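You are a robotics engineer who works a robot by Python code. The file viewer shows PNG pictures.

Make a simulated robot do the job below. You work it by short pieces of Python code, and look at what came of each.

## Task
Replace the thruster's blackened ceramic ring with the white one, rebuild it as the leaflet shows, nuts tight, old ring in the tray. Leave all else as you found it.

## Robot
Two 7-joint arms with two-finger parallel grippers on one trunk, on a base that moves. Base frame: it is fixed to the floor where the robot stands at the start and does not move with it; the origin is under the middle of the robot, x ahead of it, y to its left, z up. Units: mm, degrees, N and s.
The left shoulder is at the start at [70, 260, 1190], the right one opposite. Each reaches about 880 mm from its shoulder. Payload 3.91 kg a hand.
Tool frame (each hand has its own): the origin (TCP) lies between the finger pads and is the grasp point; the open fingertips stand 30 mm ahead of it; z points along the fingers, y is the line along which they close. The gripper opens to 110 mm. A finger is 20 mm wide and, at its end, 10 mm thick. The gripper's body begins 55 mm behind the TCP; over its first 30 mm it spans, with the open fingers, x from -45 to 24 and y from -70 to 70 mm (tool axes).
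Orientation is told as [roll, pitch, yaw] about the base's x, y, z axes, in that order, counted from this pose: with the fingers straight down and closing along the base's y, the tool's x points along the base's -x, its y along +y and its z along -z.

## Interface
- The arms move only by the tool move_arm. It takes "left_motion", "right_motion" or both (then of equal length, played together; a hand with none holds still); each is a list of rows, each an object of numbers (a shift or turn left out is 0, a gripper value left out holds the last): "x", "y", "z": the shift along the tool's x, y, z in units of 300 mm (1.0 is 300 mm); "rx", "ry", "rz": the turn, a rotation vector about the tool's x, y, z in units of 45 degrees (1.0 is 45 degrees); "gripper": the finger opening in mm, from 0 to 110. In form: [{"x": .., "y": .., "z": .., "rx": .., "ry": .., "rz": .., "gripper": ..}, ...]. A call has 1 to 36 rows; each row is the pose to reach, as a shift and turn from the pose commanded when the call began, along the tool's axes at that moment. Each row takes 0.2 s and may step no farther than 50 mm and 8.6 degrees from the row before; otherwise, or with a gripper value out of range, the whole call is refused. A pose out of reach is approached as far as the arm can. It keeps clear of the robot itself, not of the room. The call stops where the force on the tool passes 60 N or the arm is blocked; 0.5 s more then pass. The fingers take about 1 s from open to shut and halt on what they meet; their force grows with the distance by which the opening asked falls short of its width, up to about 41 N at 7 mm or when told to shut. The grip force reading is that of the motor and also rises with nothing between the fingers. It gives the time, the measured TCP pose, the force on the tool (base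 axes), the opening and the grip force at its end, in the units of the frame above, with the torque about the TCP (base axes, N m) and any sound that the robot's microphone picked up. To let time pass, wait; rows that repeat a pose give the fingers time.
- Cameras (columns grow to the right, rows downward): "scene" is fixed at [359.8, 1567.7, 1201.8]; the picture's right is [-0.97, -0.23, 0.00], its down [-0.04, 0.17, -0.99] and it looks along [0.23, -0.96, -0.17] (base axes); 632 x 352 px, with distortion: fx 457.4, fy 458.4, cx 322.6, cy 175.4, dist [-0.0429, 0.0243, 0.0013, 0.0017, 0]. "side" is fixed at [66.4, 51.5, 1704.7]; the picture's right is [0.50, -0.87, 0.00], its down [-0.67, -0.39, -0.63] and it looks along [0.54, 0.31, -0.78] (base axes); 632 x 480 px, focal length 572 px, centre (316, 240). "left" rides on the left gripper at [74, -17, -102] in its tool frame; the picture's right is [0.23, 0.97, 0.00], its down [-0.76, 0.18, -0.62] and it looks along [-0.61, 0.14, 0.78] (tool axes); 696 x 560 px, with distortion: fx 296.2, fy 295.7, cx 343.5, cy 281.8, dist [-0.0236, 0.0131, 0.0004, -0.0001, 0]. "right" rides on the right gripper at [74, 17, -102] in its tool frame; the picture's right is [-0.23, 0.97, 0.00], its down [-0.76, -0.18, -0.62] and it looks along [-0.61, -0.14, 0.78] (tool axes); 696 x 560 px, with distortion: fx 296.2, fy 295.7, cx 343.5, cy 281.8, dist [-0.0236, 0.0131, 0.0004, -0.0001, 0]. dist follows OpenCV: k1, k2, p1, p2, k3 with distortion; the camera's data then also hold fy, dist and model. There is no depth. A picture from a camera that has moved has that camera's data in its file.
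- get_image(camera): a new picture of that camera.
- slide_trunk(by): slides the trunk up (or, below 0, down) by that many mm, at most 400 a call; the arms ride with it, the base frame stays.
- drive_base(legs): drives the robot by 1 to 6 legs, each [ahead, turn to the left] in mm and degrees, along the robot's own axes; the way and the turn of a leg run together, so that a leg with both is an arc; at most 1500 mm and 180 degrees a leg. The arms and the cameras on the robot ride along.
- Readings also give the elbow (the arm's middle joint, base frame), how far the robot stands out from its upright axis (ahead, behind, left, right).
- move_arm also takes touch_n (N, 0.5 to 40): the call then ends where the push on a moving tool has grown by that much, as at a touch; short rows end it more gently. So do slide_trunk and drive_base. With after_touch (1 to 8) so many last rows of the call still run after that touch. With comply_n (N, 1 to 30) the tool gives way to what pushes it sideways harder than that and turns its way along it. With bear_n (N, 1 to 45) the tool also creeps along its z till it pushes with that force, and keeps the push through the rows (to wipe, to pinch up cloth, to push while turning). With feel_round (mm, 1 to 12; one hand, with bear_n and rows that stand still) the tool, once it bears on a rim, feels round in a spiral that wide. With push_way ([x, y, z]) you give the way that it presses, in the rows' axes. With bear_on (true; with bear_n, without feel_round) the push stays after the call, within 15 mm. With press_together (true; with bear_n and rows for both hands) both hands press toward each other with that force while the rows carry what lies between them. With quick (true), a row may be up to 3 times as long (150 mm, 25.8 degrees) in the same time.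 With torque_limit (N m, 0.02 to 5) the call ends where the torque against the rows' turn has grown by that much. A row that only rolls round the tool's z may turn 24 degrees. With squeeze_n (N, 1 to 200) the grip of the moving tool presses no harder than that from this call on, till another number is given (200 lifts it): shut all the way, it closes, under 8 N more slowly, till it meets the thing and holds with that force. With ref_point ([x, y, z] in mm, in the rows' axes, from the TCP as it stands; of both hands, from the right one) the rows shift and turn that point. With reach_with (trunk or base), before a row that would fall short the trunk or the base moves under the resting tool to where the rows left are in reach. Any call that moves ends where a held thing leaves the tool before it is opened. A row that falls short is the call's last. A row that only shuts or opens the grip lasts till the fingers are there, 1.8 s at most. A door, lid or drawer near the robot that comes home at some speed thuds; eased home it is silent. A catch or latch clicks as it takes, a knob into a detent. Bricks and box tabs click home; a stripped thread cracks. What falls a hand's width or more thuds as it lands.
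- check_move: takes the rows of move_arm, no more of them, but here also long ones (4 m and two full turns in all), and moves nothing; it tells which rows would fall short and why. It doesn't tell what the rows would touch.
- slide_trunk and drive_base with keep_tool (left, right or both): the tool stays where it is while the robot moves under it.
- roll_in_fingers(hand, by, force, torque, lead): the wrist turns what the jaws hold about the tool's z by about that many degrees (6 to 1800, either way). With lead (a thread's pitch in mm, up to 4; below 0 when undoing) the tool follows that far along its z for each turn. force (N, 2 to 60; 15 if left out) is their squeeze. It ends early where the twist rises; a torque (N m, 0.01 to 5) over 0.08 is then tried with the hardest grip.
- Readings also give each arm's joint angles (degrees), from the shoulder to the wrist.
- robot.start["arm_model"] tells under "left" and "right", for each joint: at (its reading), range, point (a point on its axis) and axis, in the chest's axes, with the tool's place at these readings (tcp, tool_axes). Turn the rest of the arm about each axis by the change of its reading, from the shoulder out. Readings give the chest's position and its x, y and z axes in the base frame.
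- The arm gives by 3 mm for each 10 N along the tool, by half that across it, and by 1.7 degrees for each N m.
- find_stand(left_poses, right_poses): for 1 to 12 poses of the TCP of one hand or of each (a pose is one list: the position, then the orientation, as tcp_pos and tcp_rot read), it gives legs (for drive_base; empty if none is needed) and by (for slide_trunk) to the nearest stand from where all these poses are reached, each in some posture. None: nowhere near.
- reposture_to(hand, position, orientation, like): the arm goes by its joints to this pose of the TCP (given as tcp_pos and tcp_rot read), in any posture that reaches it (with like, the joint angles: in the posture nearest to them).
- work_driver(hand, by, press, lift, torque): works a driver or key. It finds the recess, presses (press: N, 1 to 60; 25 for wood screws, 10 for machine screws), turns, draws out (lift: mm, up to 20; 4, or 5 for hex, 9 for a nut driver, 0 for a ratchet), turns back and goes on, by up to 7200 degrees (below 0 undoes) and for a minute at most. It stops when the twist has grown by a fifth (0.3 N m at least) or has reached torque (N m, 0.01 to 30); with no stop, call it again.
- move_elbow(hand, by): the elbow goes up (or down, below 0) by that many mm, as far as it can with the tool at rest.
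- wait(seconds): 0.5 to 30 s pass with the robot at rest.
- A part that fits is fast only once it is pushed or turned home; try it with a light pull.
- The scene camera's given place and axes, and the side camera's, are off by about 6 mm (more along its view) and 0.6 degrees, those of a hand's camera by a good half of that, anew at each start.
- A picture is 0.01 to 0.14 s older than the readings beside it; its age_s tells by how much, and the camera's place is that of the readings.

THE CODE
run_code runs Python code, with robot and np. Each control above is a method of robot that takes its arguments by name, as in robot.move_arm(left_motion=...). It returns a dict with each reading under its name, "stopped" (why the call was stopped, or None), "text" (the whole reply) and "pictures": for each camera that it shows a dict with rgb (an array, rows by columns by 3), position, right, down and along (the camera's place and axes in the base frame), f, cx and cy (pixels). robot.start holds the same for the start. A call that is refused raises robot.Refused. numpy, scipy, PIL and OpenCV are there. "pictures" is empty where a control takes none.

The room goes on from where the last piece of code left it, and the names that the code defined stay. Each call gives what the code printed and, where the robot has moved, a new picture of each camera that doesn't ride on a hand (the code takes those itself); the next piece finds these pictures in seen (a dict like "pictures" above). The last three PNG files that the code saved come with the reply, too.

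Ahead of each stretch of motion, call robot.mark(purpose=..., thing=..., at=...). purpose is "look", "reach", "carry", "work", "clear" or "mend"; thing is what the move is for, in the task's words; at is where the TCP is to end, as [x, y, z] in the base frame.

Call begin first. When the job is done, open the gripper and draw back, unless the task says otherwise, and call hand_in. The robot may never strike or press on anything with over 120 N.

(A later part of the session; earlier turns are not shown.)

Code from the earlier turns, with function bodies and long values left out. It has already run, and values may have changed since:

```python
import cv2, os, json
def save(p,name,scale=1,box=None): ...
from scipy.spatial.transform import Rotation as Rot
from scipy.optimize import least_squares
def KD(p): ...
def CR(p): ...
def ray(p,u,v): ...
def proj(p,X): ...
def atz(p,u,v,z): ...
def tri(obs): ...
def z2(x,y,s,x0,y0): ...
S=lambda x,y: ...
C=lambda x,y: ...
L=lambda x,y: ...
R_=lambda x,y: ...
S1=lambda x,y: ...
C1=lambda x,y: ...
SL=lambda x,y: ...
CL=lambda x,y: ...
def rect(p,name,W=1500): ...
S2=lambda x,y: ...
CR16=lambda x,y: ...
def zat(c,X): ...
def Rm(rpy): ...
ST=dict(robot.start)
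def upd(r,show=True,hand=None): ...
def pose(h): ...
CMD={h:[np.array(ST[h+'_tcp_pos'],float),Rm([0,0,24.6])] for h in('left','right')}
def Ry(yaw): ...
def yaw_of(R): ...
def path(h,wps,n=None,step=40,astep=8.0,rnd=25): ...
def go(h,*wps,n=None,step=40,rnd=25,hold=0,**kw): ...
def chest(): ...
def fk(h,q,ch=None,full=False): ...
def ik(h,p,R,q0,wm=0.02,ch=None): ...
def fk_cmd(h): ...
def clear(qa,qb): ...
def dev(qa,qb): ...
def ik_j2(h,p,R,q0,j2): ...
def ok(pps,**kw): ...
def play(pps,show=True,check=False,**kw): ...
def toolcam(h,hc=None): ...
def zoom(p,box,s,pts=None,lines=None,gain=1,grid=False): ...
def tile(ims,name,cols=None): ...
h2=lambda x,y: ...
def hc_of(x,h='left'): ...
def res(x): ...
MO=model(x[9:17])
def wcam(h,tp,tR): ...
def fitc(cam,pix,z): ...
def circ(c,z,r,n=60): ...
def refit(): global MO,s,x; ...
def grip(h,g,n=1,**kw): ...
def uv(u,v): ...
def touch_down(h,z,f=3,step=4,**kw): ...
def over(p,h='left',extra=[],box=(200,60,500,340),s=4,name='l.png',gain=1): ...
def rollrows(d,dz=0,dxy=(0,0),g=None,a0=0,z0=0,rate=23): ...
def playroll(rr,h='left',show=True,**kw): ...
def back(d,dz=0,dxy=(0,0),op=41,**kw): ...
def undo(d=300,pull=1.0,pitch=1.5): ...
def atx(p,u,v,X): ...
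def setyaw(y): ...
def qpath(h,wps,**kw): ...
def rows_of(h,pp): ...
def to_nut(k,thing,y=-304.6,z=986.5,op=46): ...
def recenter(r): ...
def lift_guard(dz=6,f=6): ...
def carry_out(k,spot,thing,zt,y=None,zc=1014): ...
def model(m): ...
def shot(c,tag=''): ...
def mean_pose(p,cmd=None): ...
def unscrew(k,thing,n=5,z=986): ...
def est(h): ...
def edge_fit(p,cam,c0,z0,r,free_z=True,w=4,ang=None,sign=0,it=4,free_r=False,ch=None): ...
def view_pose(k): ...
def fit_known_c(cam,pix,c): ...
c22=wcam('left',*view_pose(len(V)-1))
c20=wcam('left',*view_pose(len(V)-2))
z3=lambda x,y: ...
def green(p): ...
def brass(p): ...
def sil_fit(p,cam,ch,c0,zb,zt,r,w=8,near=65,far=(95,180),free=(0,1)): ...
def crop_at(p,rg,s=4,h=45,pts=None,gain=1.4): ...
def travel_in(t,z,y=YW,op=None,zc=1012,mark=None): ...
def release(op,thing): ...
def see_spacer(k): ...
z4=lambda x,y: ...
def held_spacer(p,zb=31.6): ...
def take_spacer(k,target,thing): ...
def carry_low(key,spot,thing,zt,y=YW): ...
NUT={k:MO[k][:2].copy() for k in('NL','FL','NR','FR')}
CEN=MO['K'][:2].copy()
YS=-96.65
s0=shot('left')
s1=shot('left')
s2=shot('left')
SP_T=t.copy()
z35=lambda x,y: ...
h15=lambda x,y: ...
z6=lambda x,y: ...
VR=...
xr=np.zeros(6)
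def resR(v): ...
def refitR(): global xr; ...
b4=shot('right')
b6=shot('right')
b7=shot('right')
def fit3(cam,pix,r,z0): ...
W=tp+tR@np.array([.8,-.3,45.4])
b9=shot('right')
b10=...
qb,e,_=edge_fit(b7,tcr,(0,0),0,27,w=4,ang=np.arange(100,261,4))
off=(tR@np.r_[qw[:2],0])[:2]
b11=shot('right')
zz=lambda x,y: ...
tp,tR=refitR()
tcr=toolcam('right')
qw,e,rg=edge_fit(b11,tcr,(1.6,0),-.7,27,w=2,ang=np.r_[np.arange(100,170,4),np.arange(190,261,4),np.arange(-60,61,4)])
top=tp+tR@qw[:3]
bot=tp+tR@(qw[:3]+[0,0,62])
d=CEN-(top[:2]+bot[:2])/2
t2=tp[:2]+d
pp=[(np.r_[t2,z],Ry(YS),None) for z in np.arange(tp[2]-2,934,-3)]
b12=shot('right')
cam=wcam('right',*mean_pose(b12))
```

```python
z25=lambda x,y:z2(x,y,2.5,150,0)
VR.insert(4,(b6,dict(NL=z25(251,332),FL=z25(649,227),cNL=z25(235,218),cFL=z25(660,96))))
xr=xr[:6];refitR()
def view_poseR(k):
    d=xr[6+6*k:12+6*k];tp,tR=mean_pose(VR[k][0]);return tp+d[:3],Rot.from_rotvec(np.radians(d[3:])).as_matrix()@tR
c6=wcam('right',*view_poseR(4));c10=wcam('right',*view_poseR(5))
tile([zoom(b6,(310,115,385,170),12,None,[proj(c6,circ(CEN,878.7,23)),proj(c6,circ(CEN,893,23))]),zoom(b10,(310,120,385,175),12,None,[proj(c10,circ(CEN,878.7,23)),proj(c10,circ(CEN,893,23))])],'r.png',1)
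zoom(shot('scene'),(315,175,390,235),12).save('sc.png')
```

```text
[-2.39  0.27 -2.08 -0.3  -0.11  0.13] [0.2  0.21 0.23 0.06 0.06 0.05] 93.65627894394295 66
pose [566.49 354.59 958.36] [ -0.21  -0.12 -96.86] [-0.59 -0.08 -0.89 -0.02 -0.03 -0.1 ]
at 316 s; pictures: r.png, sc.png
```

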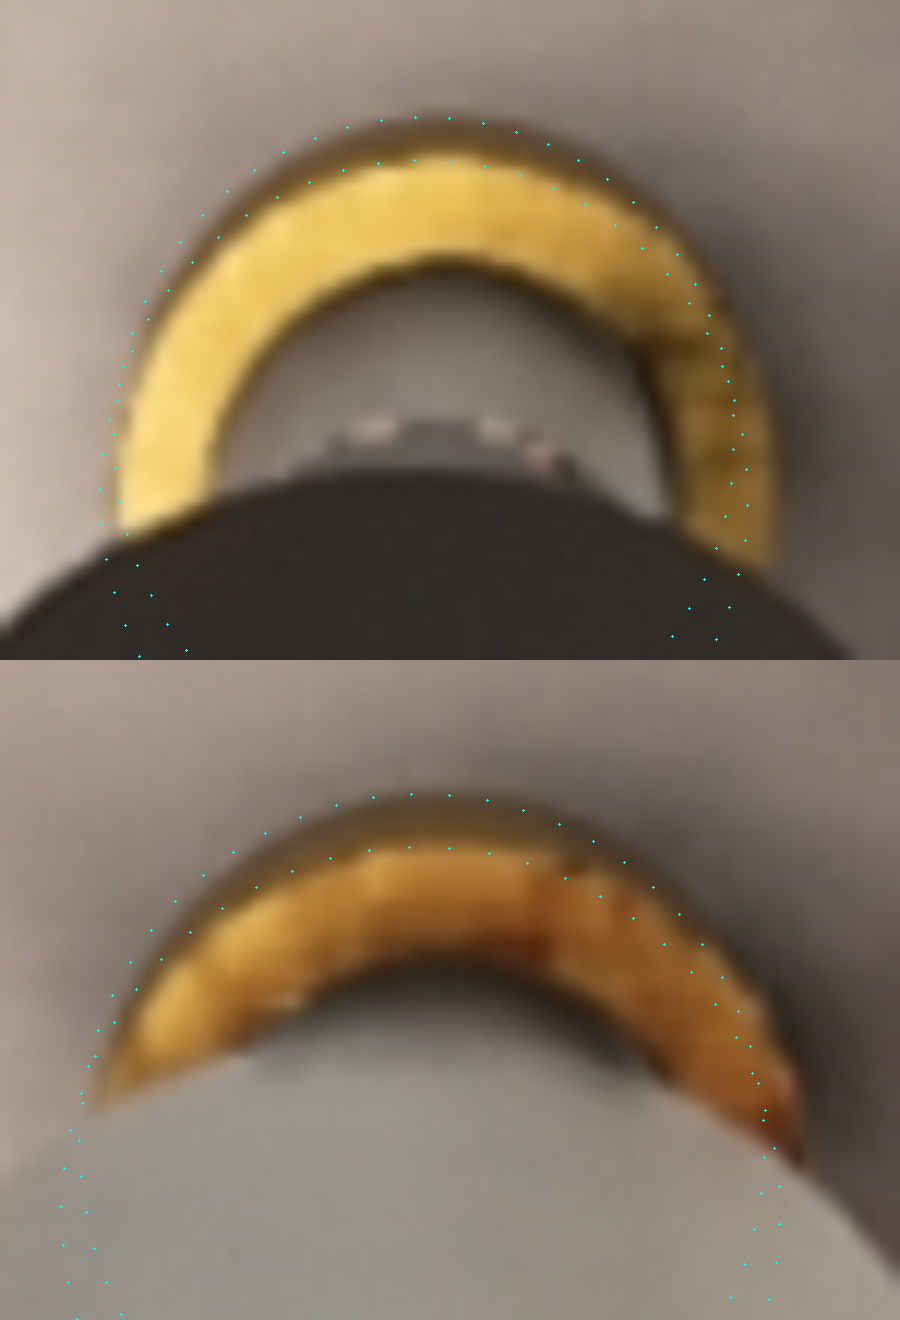

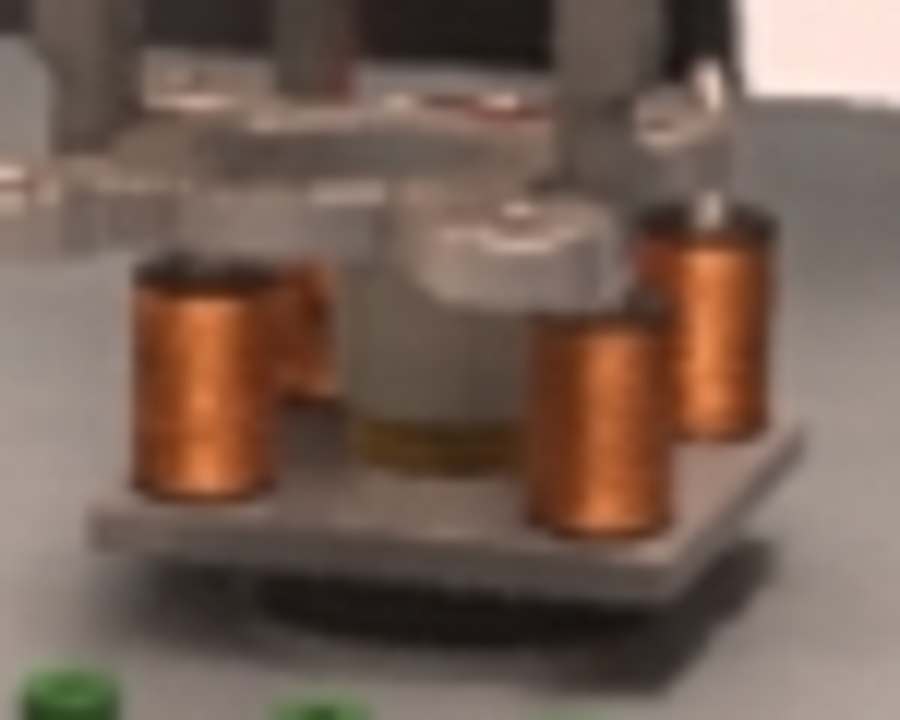

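```python
AN=[]
for p,cam in((b6,c6),(b10,c10)):
    for z in(891,893):
        q,e,rg=edge_fit(p,cam,CEN+[1.5,0],z,23.2,free_z=False,free_r=True,w=2,ang=np.arange(0,175,4) if p is b6 else np.arange(25,150,4),ch=brass(p)*0+p['rgb'][...,0].astype(float)/100+p['rgb'][...,1]/100.-p['rgb'][...,2]/60.,sign=-1)
        print(z,q,q[:2]-CEN,e);AN.append(q)
    q,e,rg=edge_fit(p,cam,CEN+[1.5,0],878.7,23.2,free_z=False,free_r=False,w=2,ang=np.arange(25,150,4),ch=brass(p),sign=-1);print('foot',q[:2]-CEN,e)
zz=lambda x,y:z2(x,y,3.5,130,0)
VR.append((b12,dict(NL=zz(155,673),FL=zz(1164,419),cNL=zz(224,356),cFL=zz(1120,93))))
tp,tR=refitR();tcr=toolcam('right')
qw,e,rg=edge_fit(b12,tcr,(1.6,0),-.7,27,w=2,ang=np.r_[np.arange(100,170,4),np.arange(190,261,4),np.arange(-60,61,4)]);print('white',qw,e)
bot=tp+tR@(qw[:3]+[0,0,64]);print('ring bottom',bot,bot[:2]-CEN)
```

```text
891 [569.25 355.04 891.    23.6 ] [ 1.29 -1.29] 0.11053799330792703
893 [569.43 355.6  893.    23.4 ] [ 1.46 -0.73] 0.11290640043866387
foot [ 0.49 -1.43] 0.2296791371044879
891 [569.19 354.39 891.    24.18] [ 1.22 -1.94] 0.12101280526016696
893 [569.37 354.9  893.    24.07] [ 1.4  -1.43] 0.10184323558577625
foot [ 0.94 -1.08] 0.3147472107448682
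[-2.48  0.24 -2.04 -0.27 -0.13  0.1 ] [0.19 0.19 0.22 0.05 0.05 0.04] 106.71889206365894 74
pose [567.82 354.4  958.14] [ -0.16  -0.09 -96.84] [-0.65  0.06 -1.17  0.02 -0.06 -0.11]
white [ 1.64 -0.14 -0.78 27.  ] 0.14000170711488463
ring bottom [567.69 355.97 894.91] [-0.28 -0.37]
at 316 s; pictures: none, as the robot has not moved
```

```python
CMD['right'][0]=tp.copy();t2=tp[:2]+[1.7,-.3]
robot.mark(purpose='carry',thing='white ring',at=[*t2,942])
pp=[(np.r_[t2,tp[2]+1],Ry(YS),None)]+[(np.r_[t2,z],Ry(YS),None) for z in np.arange(tp[2]-1,934,-3)]
r=play({'right':pp},touch_n=5)
CMD['right']=[np.r_[t2,est('right')[2]],Ry(YS)];print(CMD['right'][0])
b13=shot('right');cam=wcam('right',*mean_pose(b13))
zoom(b13,(130,0,560,350),3.5,proj(cam,list(MO.values())),[proj(cam,circ(CEN,943.5,15))],gain=1).save('r.png')
zoom(shot('scene'),(315,175,390,235),12).save('sc.png')
```

```text
time: 318.7 | right_tcp_pos: [570.9, 355.4, 945.5] | right_tcp_rot: [-0.2, -0.1, -96.7] | right_ft_force: [0.5, 0.0, -0.8] | right_torque: [0.0, 0.02, 0.02] | right_width: 56.4 | right_grip_force: 24.5 | right_joint angles: [106.3, -15.4, -114.7, 71.9, -66.7, 24.0, -59.8] | right joints allow a turn about the tool's z of: [240.0, -120.0] | stopped in row 9 (right hand): the force on the tool changed by as much as was asked; the commanded pose now lies on the row's line, as far along as the tool got
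CMD resync right stopped in row 9 (right hand): the force on the tool changed by as much as was asked; the commanded pose now lies on the row's line, as far along as the tool got
  cmd right [570.9 355.4 945.5] [  0.     0.   -96.65] meas-cmd [0. 0. 0.]
[569.52 354.1  945.59]
at 319 s; pictures: scene, side, r.png, sc.png
```

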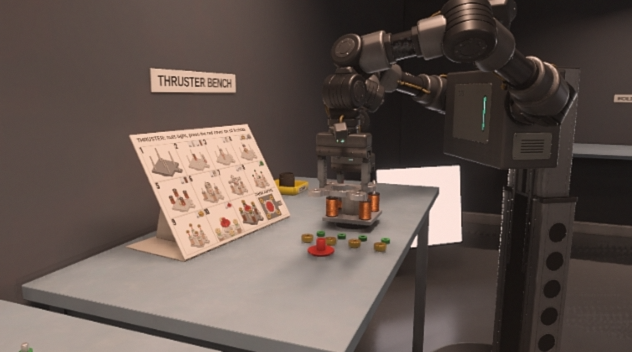

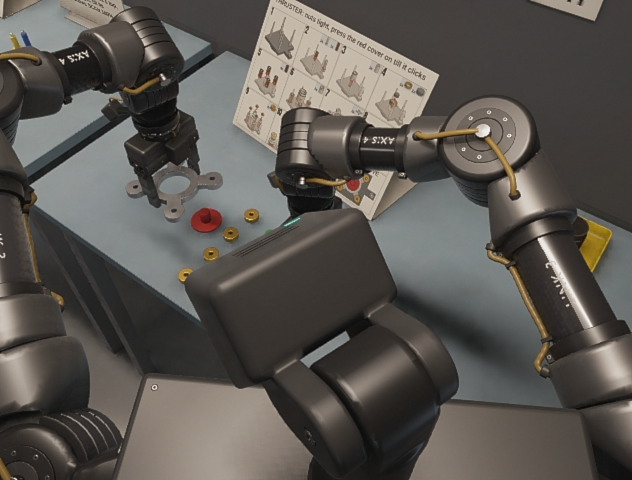

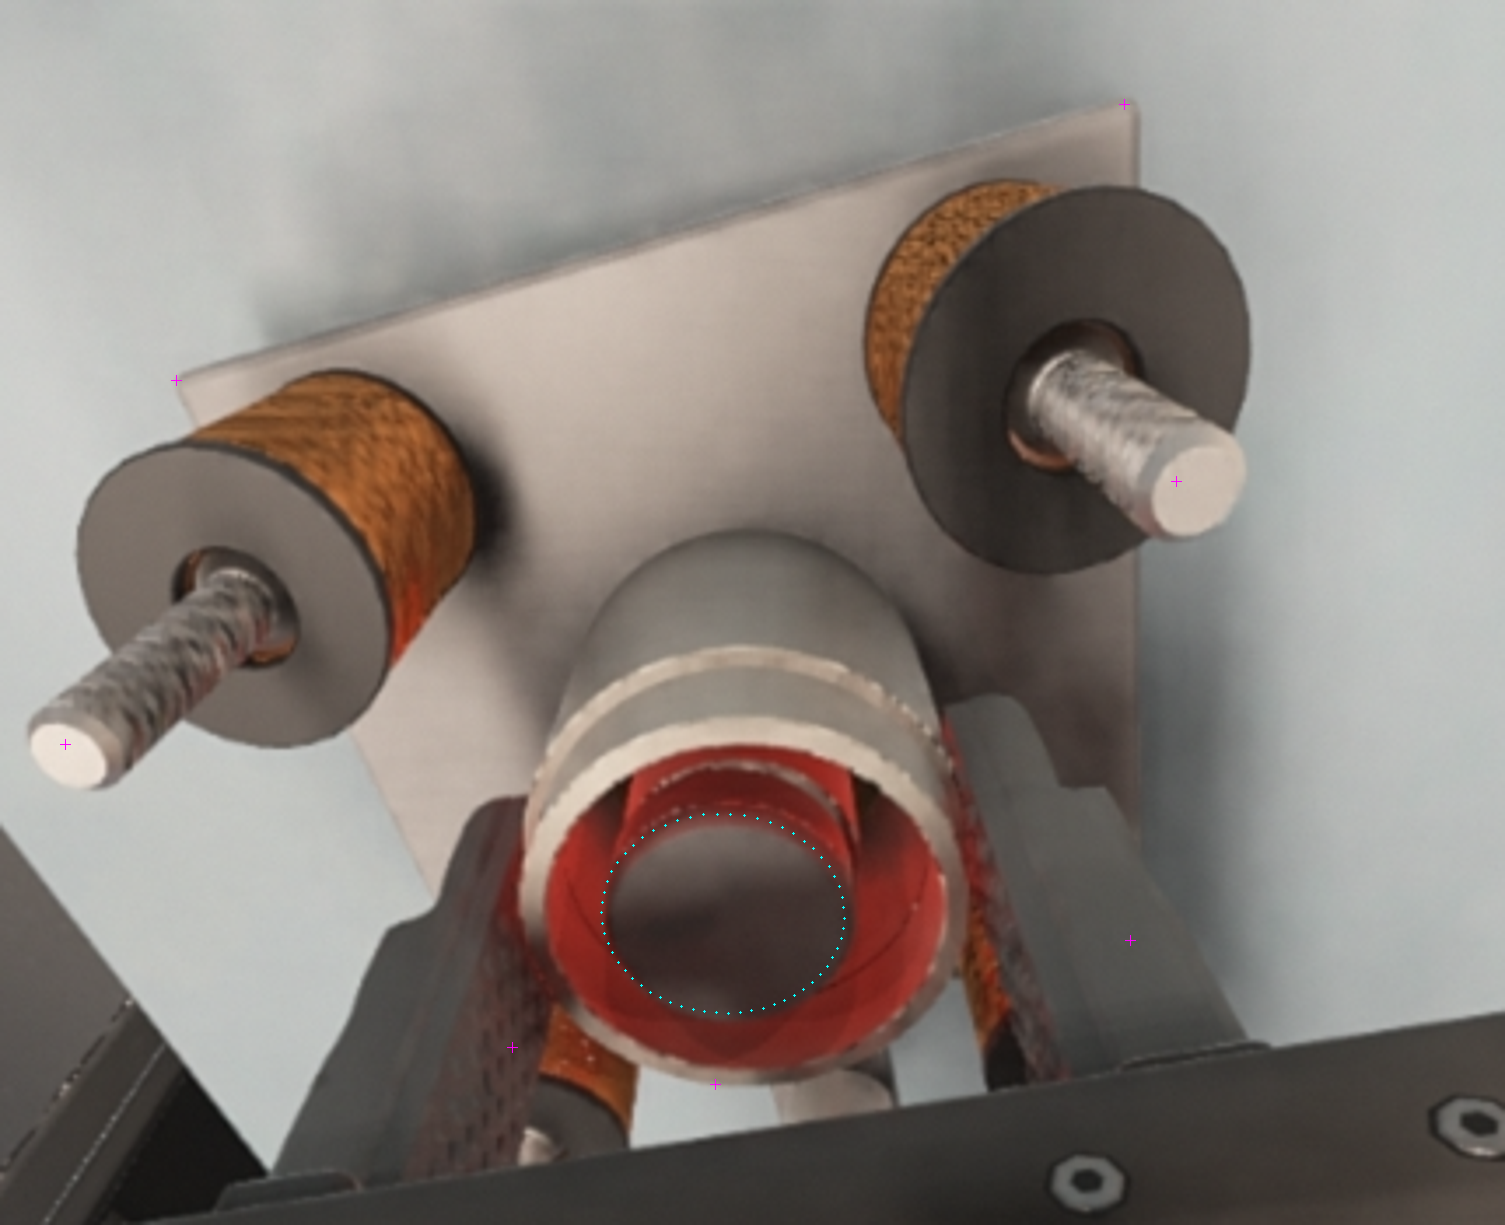

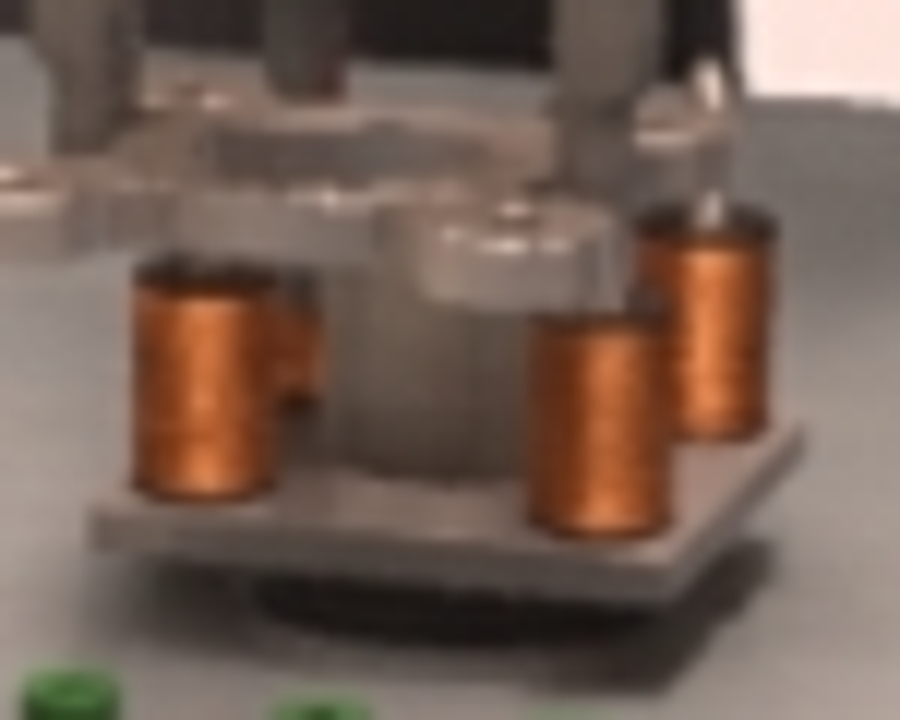

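```python
VR.append((b13,dict(NL=zz(68,755),FL=zz(1199,489),cNL=zz(178,381),cFL=zz(1135,102))))
tp,tR=refitR();tcr=toolcam('right');RANG=np.r_[np.arange(100,170,4),np.arange(190,261,4),np.arange(-60,61,4)]
qw,e,rg=edge_fit(b13,tcr,(1.6,0),-.7,27,w=2,ang=RANG);print('white',qw,e)
top=tp+tR@qw[:3];print('ring top',top,top[:2]-CEN)
qp=fit3(tcr,[zz(*q) for q in[(606,915),(640,850),(730,822),(820,850),(855,915),(820,990),(730,1019),(640,985)]],15,1);print('pole in tool',qp)
CMD['right'][0]=tp.copy();t2=tp[:2]+CEN-top[:2]
pp=[(np.r_[t2,tp[2]],Ry(YS),None)]*2+[(np.r_[t2,z],Ry(YS),None) for z in np.arange(tp[2]-1.5,937,-1.5)]
r=play({'right':pp},touch_n=4)
CMD['right']=[np.r_[t2,est('right')[2]],Ry(YS)];print(CMD['right'][0])
b14=shot('right');cam=wcam('right',*mean_pose(b14))
zoom(b14,(130,0,560,350),3.5,proj(cam,list(MO.values())),[proj(cam,circ(CEN,943.5,15))],gain=1).save('r.png')
```

```text
[-2.41  0.19 -1.92 -0.26 -0.1   0.1 ] [0.18 0.18 0.21 0.05 0.05 0.04] 114.43008523656393 82
pose [569.92 355.5  944.08] [ -0.21  -0.18 -96.76] [-0.93  0.4  -1.51 -0.09 -0.01 -0.01]
white [ 1.62 -0.22 -0.84 27.  ] 0.22030008382622446
ring top [569.9  357.14 944.91] [1.93 0.8 ]
pole in tool [ 1.02 -1.95  0.37]
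time: 320.1 | right_tcp_pos: [568.4, 353.6, 945.3] | right_tcp_rot: [-0.2, -0.1, -96.8] | right_ft_force: [-0.3, 0.7, -0.3] | right_torque: [0.0, 0.01, 0.0] | right_width: 56.4 | right_grip_force: 24.1 | right_joint angles: [106.3, -15.2, -114.4, 72.7, -66.7, 23.5, -59.4] | right joints allow a turn about the tool's z of: [240.0, -120.0] | stopped in row 4 (right hand): the force on the tool changed by as much as was asked; the commanded pose now lies on the row's line, as far along as the tool got
CMD resync right stopped in row 4 (right hand): the force on the tool changed by as much as was asked; the commanded pose now lies on the row's line, as far along as the tool got
  cmd right [568.4 353.6 945.3] [  0.     0.   -96.65] meas-cmd [0. 0. 0.]
[567.99 354.69 945.26]
at 320 s; pictures: scene, side, r.png
```

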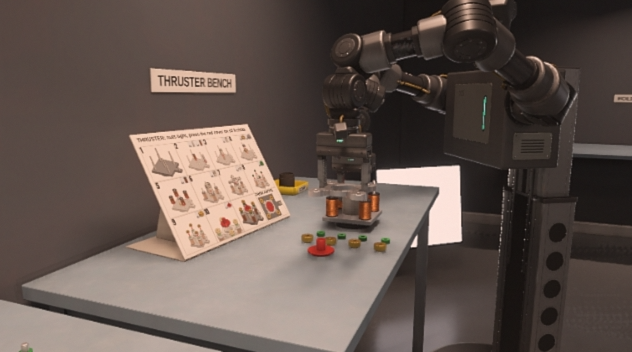

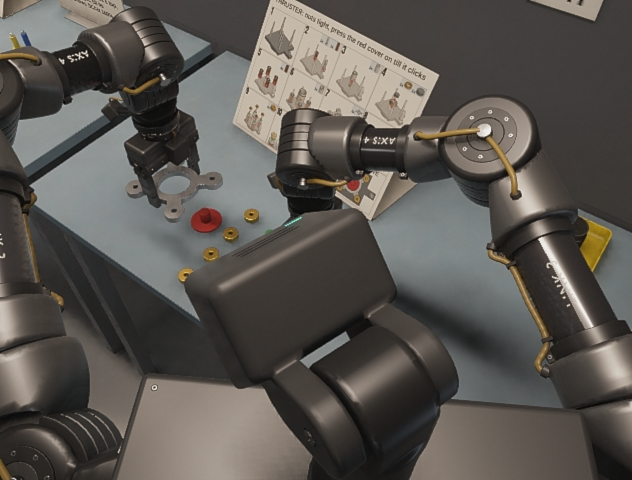

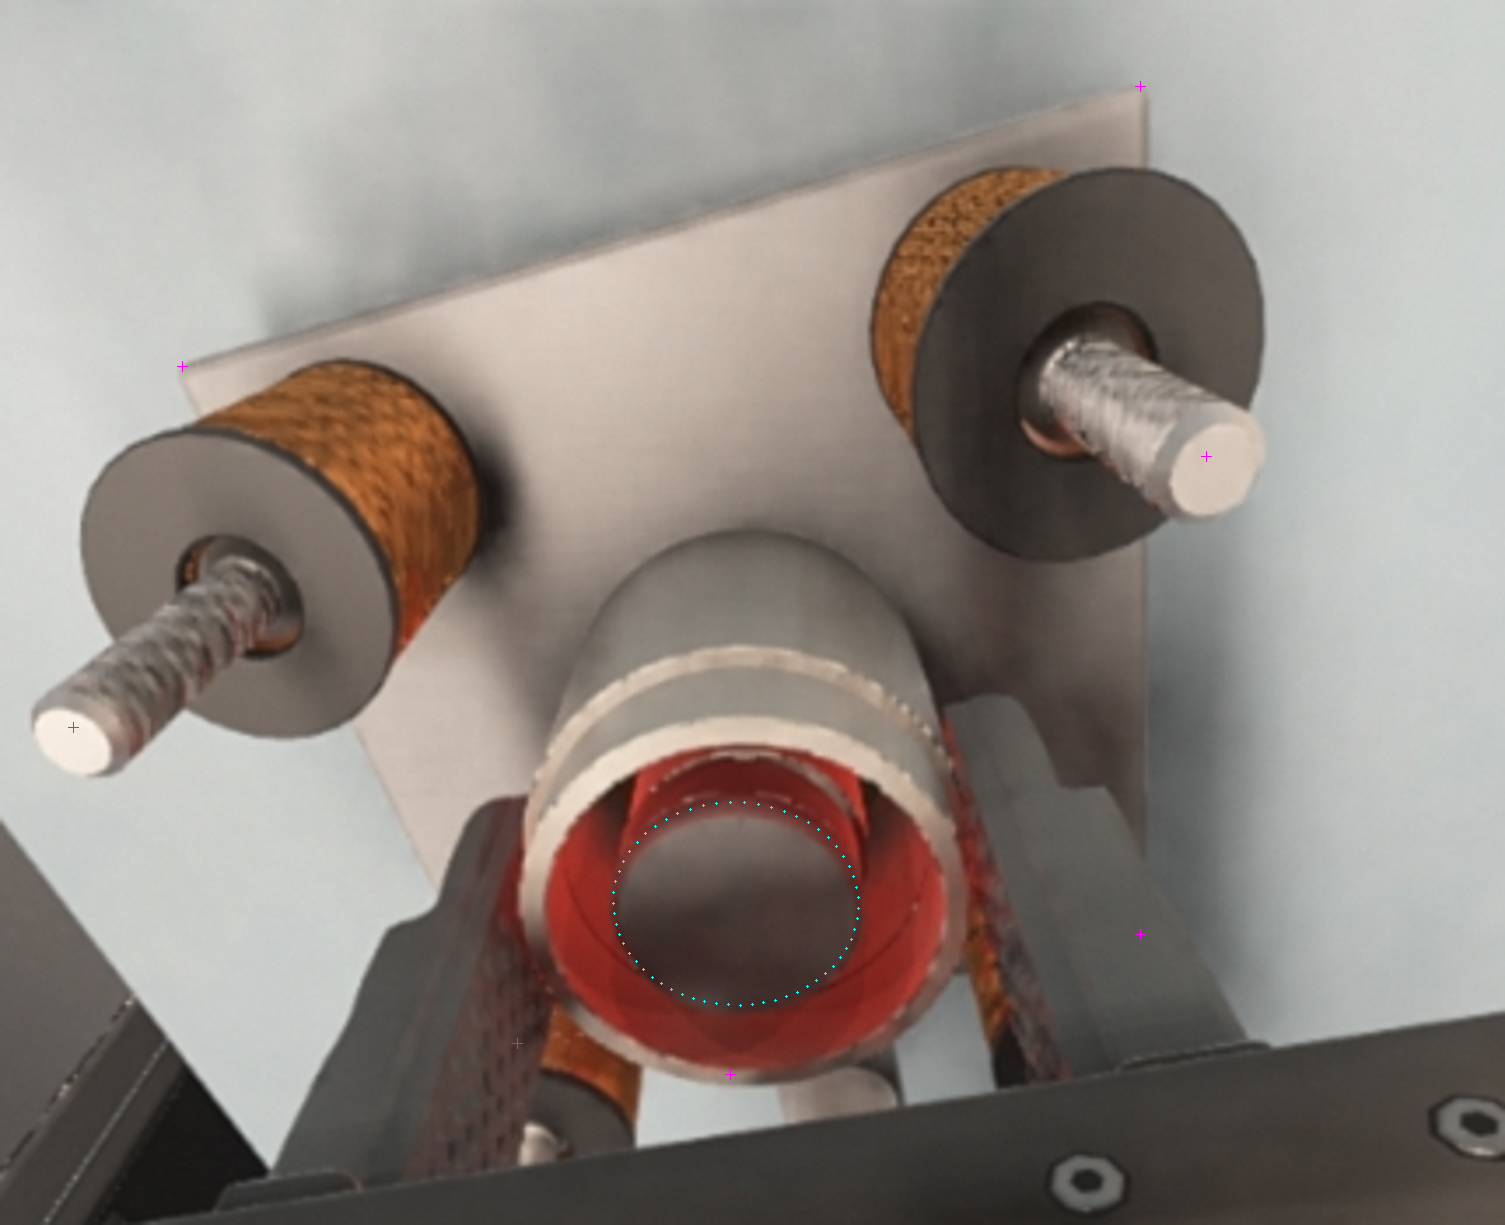

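```python
zq=lambda x,y:z2(x,y,2,150,0)
VR.append((b4,dict(FL=zq(648,282),cNL=zq(63,219),cFL=zq(609,63),NL=zq(7,438))))
VR.append((b14,dict(NL=zz(72,741),FL=zz(1216,470),cNL=zz(182,370),cFL=zz(1145,89))))
tp,tR=refitR();tcr=toolcam('right')
qw,e,rg=edge_fit(b14,tcr,(1.6,0),-.7,27,w=2,ang=RANG);top=tp+tR@qw[:3];print('white top',top,top[:2]-CEN,e)
t4,R4=view_poseR(len(VR)-2);qb,e,_=edge_fit(b7,tcr,(0,0),0,27,w=4,ang=np.arange(100,261,4));print('black top',t4+R4@qb[:3])
qp=fit3(tcr,[zz(*q) for q in[(616,905),(650,840),(740,812),(830,840),(864,905),(830,982),(740,1011),(650,978)]],15,1);print('pole in tool',qp,qw)
tile([zoom(b4,(250,130,440,320),4,gain=1.3),zoom(b14,(250,130,440,320),4)],'r.png')
```

```text
[-2.22  0.13 -1.77 -0.24 -0.01  0.1 ] [0.16 0.16 0.2  0.04 0.04 0.04] 152.30177062227236 98
pose [568.68 354.56 944.17] [ -0.22  -0.1  -96.73] [-0.11  0.57 -1.09 -0.06  0.03  0.02]
white top [568.66 356.28 944.95] [ 0.69 -0.06] 0.20884368028747533
black top [569.38 356.47 944.6 ]
pole in tool [ 1.82 -0.59  0.78] [ 1.7  -0.22 -0.79 27.  ]
at 320 s; pictures: r.png
```

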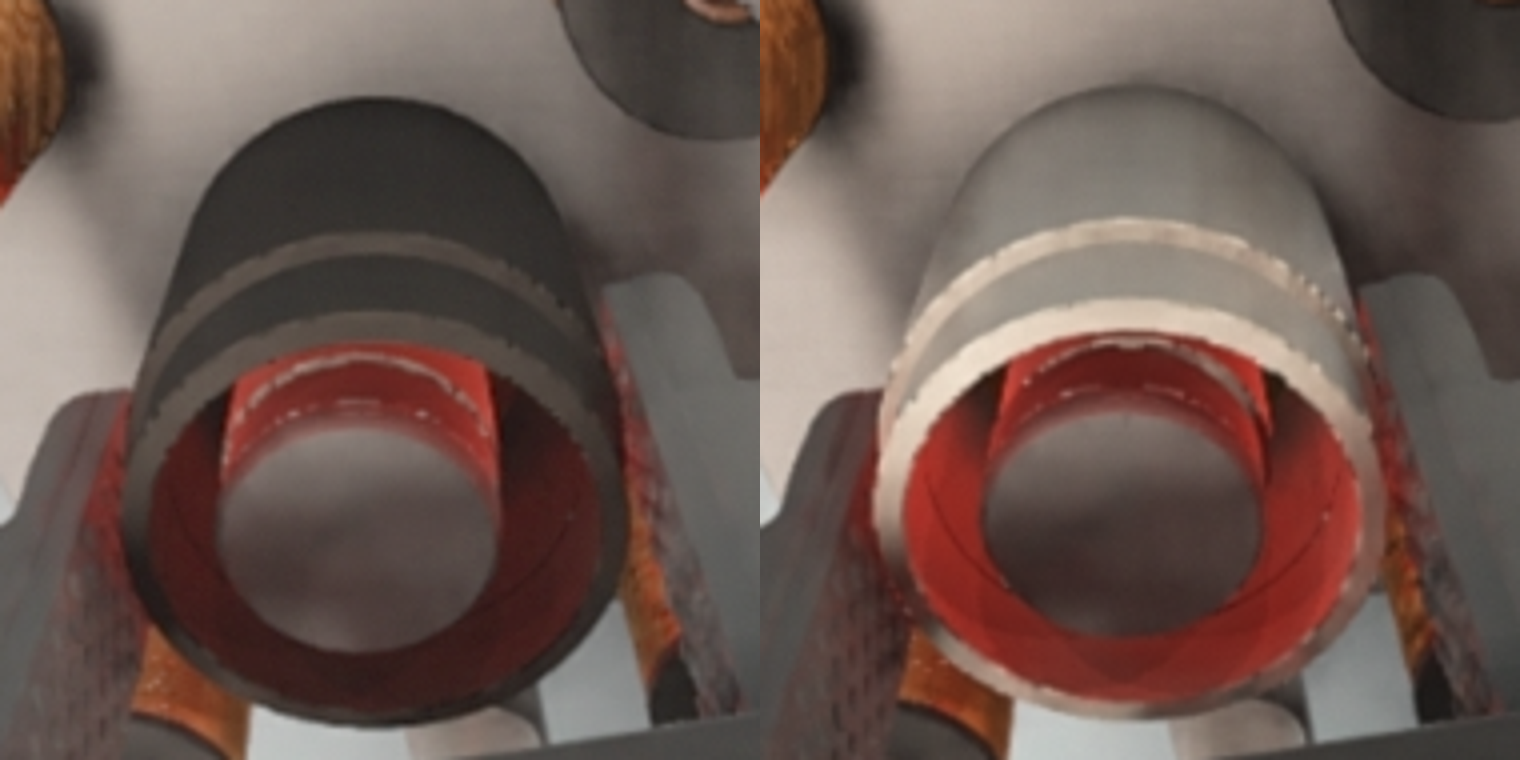

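```python
CMD['right'][0]=tp.copy()
robot.mark(purpose='clear',thing='white ring',at=[*tp[:2],1025])
grip('right',74,n=2,show=False)
go('right',([*tp[:2],1025],),step=25,show=False)
b15=shot('right')
robot.mark(purpose='carry',thing='spider plate',at=[*SP_T,1003])
pr_=path('right',[([600,200,1070],YS,74),([620,30,1090],YS,74)],step=40)
pl_=path('left',[([*SP_T,1020],YS),([*SP_T,1006],YS)],step=24,rnd=10)
pl_=[(CMD['left'][0],CMD['left'][1],None)]*2+pl_
play({'left':pl_,'right':pr_})
s3=shot('left')
tile([zoom(s2,(150,0,560,350),2.2),zoom(s3,(150,0,560,350),2.2)],'l.png');zoom(b15,(170,0,560,350),2.5).save('r.png')
```

```text
time: 325.7 | left_tcp_pos: [569.5, 357.4, 1007.2] | left_tcp_rot: [0.1, -0.1, -96.9] | left_ft_force: [1.0, 0.6, -2.6] | left_torque: [-0.04, -0.03, 0.02] | left_width: 83.6 | left_grip_force: 40.9 | left_joint angles: [115.2, 9.3, -113.6, 98.2, -67.3, 21.9, 56.7] | right_tcp_pos: [620.1, 29.5, 1092.0] | right_tcp_rot: [-0.2, -0.1, -96.8] | right_ft_force: [-1.0, -0.2, -0.4] | right_torque: [-0.03, -0.02, 0.0] | right_width: 74.5 | right_grip_force: 0.1 | right_joint angles: [133.0, 34.8, -115.2, 125.8, -70.4, 28.8, -60.5] | left joints allow a turn about the tool's z of: [240.0, -120.0] | right joints allow a turn about the tool's z of: [230.0, -110.0]
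  cmd left [ 567.93  356.34 1006.  ] [  0.     0.   -96.65] meas-cmd [1.57 1.06 1.2 ]
  cmd right [ 620.   30. 1090.] [  0.     0.   -96.65] meas-cmd [ 0.1 -0.5  2. ]
at 326 s; pictures: scene, side, l.png, r.png
```

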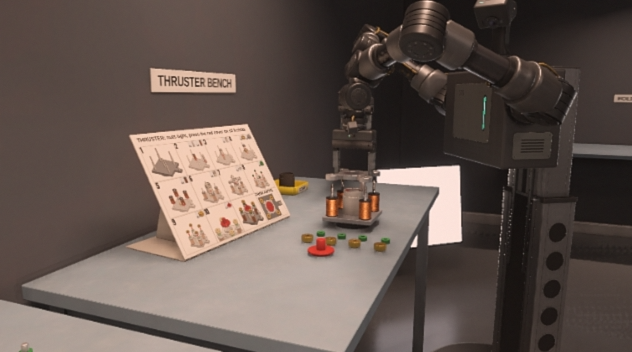

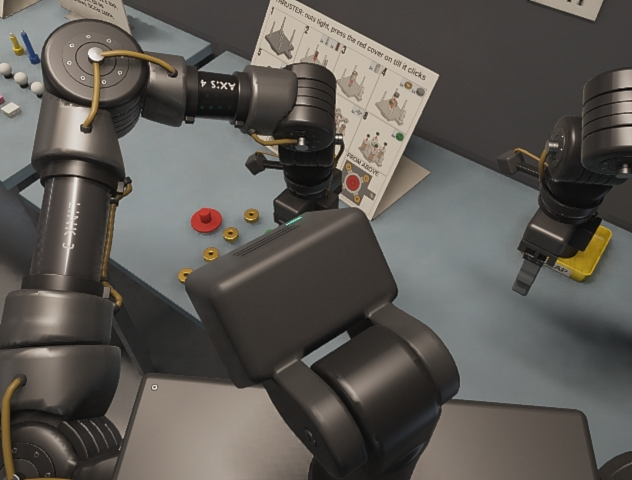

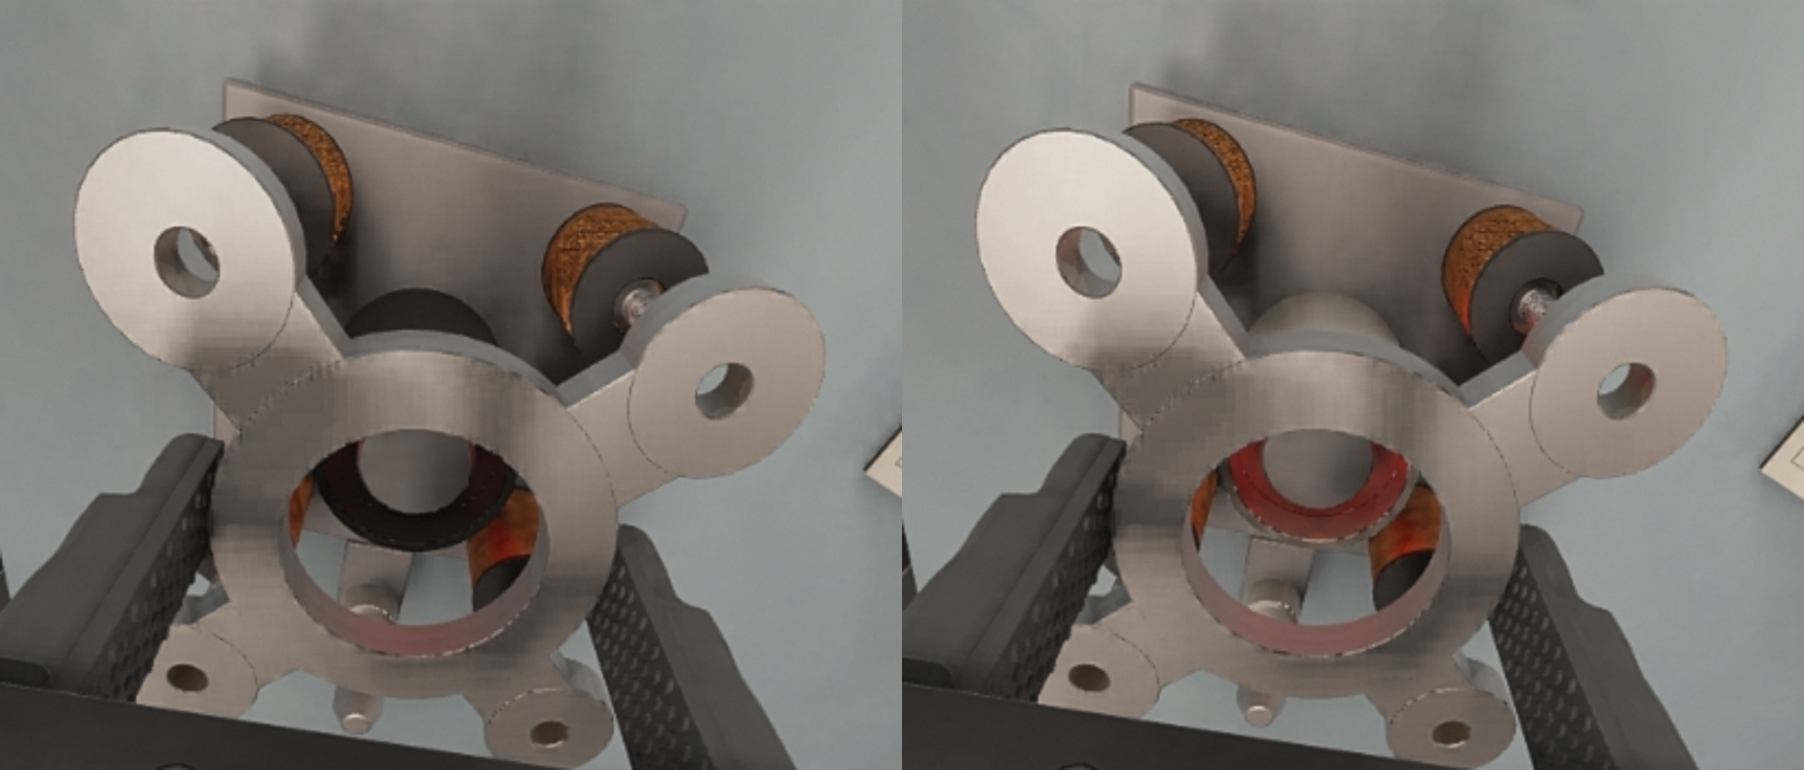

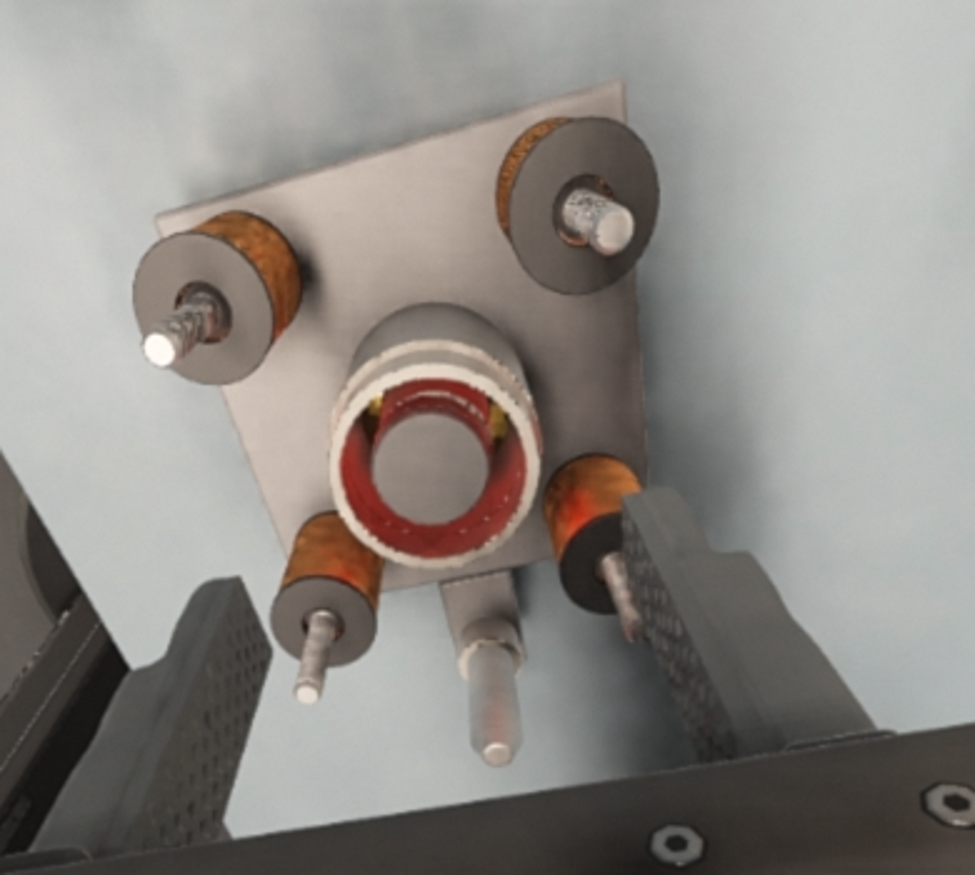

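```python
tc=toolcam('left');zq=lambda x,y:z2(x,y,2.2,150,0)
def track(pa,pb,uv_,h=7,s=10):
    ga=pa['rgb'].astype(np.float32).mean(2);gb=pb['rgb'].astype(np.float32).mean(2)
    T=cv2.getRectSubPix(ga,(2*h+1,2*h+1),tuple(map(float,uv_)));c=np.round(uv_).astype(int)
    I=gb[c[1]-h-s:c[1]+h+s+1,c[0]-h-s:c[0]+h+s+1]
    k=8;M=cv2.matchTemplate(cv2.resize(I,None,fx=k,fy=k,interpolation=cv2.INTER_CUBIC),cv2.resize(T,None,fx=k,fy=k,interpolation=cv2.INTER_CUBIC),cv2.TM_CCOEFF_NORMED)
    _,m,_,l=cv2.minMaxLoc(M);return c+np.array(l)/k-s,m
def locate(p,obs,h='left',sp=.9):
    tp0,tR0=mean_pose(p);tcm=toolcam(h)
    def f(d):
        tR=Rot.from_rotvec(np.radians(d[3:])).as_matrix()@tR0
        return np.concatenate([d[:3]/sp,d[3:]/.07]+[(proj(tcm,(np.array(X)-tp0-d[:3])@tR)[0]-u)/.35 for X,u in obs])
    s_=least_squares(f,np.zeros(6));return tp0+s_.x[:3],Rot.from_rotvec(np.radians(s_.x[3:])).as_matrix()@tR0,s_.fun[6:]*.35
# reference: s1 (rods inside the holes) gives the hole centres in the hand
zs=lambda x,y:z2(x-820,y,2,150,20)
t1,R1,e=locate(s1,[(MO['NL'],zs(975,199)),(MO['FL'],zs(1487,325)),(MO['NR'],zs(983,588)),(MO['FR'],zs(1320,637)),(MO['cNL'],zs(997,31)),(MO['cFL'],zs(1474,162))]);print(t1,yaw_of(R1),e)
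HOL={}
for k in('NL','FL','NR','FR'):
    c0=(np.r_[NUT[k],0]-np.r_[t1[:2],0])@R1;q,e,rg=edge_fit(s3,tc,c0,15.8,5,free_z=False,free_r=True,w=3);HOL[k]=q;print(k,c0[:2],q,round(e,2))
qh,e,rg=edge_fit(s3,tc,(0,0),15.8,28,w=3,free_z=True);print('hub hole',qh,e)
ca=tri([(wcam('left',*view_pose(4)),*h2(651,565)),(c22,*z2(276,537,3,100,0)),(c20,*h2(839,187))]);print('cathode',ca);CA=ca[0]
for p in(s2,s3):
    o=0 if p is s2 else 902
    ob=[(MO['cNL'],zq(226,81)),(MO['cFL'],zq(686,206)),(CA,zq(355,722))]
    if p is s3: ob=[(X,track(s2,s3,np.array(u))[0]) for X,u in ob]
    t_,R_2,e=locate(p,ob);print(t_,yaw_of(R_2),e)
    print('holes-rods',[((t_+R_2@HOL[k][:3])[:2]-NUT[k]).round(2).tolist() for k in HOL])
```

```text
[568.6  355.66 976.68] [  0.05  -0.11 -96.92] [ 0.65  0.77 -0.32 -1.12 -0.46  0.37 -0.01  1.48  0.89 -1.09 -1.11 -0.23]
NL [ 46.87 -47.39] [ 46.12 -46.98  15.8    5.11] 0.11
FL [47.28 45.56] [46.86 46.2  15.8   4.93] 0.29
NR [-46.08 -46.98] [-47.09 -46.65  15.8    4.71] 0.13
FR [-45.67  45.97] [-46.08  46.65  15.8    4.67] 0.25
hub hole [ 0.15 -0.01 14.77 28.  ] 0.279932036165094
cathode (array([556.41, 259.25, 948.35]), array([0.16, 0.12, 0.1 ]))
[ 568.09  355.61 1003.76] [  0.12  -0.09 -96.97] [-0.14 -0.73 -0.18  1.02  0.37 -0.19]
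holes-rods [[-0.12, -0.83], [0.14, -0.61], [-0.32, -1.07], [0.1, -0.6]]
[ 568.05  356.44 1008.17] [  0.06  -0.06 -96.99] [-0.24 -0.72 -0.19  0.98  0.41 -0.07]
holes-rods [[-0.16, 0.02], [0.1, 0.22], [-0.38, -0.22], [0.03, 0.23]]
at 326 s; pictures: none, as the robot has not moved
```

```python
CMD['left'][0]=t_.copy();t2=t_[:2]+[.1,-.05]
robot.mark(purpose='carry',thing='spider plate',at=[*t2,958])
pp=[(np.r_[t2,z],Ry(YS),None) for z in np.arange(t_[2]-3,951,-4)]
r=play({'left':pp},touch_n=7)
CMD['left']=[np.r_[t2,est('left')[2]],Ry(YS)];print(CMD['left'][0])
s4=shot('left')
tile([zoom(s0,(150,0,560,370),2.2),zoom(s4,(150,0,560,370),2.2)],'l.png');zoom(shot('scene'),(315,175,390,235),12).save('sc.png')
```

```text
time: 328.3 | left_tcp_pos: [568.2, 357.0, 972.5] | left_tcp_rot: [0.2, 0.0, -96.9] | left_ft_force: [2.6, -0.3, -2.9] | left_torque: [-0.01, -0.02, -0.04] | left_width: 83.6 | left_grip_force: 40.5 | left_joint angles: [111.3, 9.2, -114.6, 98.6, -66.0, 17.6, 57.1] | left joints allow a turn about the tool's z of: [240.0, -120.0] | stopped in row 11 (left hand): the force on the tool changed by as much as was asked; the commanded pose now lies on the row's line, as far along as the tool got
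CMD resync left stopped in row 11 (left hand): the force on the tool changed by as much as was asked; the commanded pose now lies on the row's line, as far along as the tool got
  cmd left [568.2 357.  972.5] [  0.     0.   -96.65] meas-cmd [0. 0. 0.]
[568.15 356.39 972.36]
at 328 s; pictures: scene, side, l.png, sc.png
```

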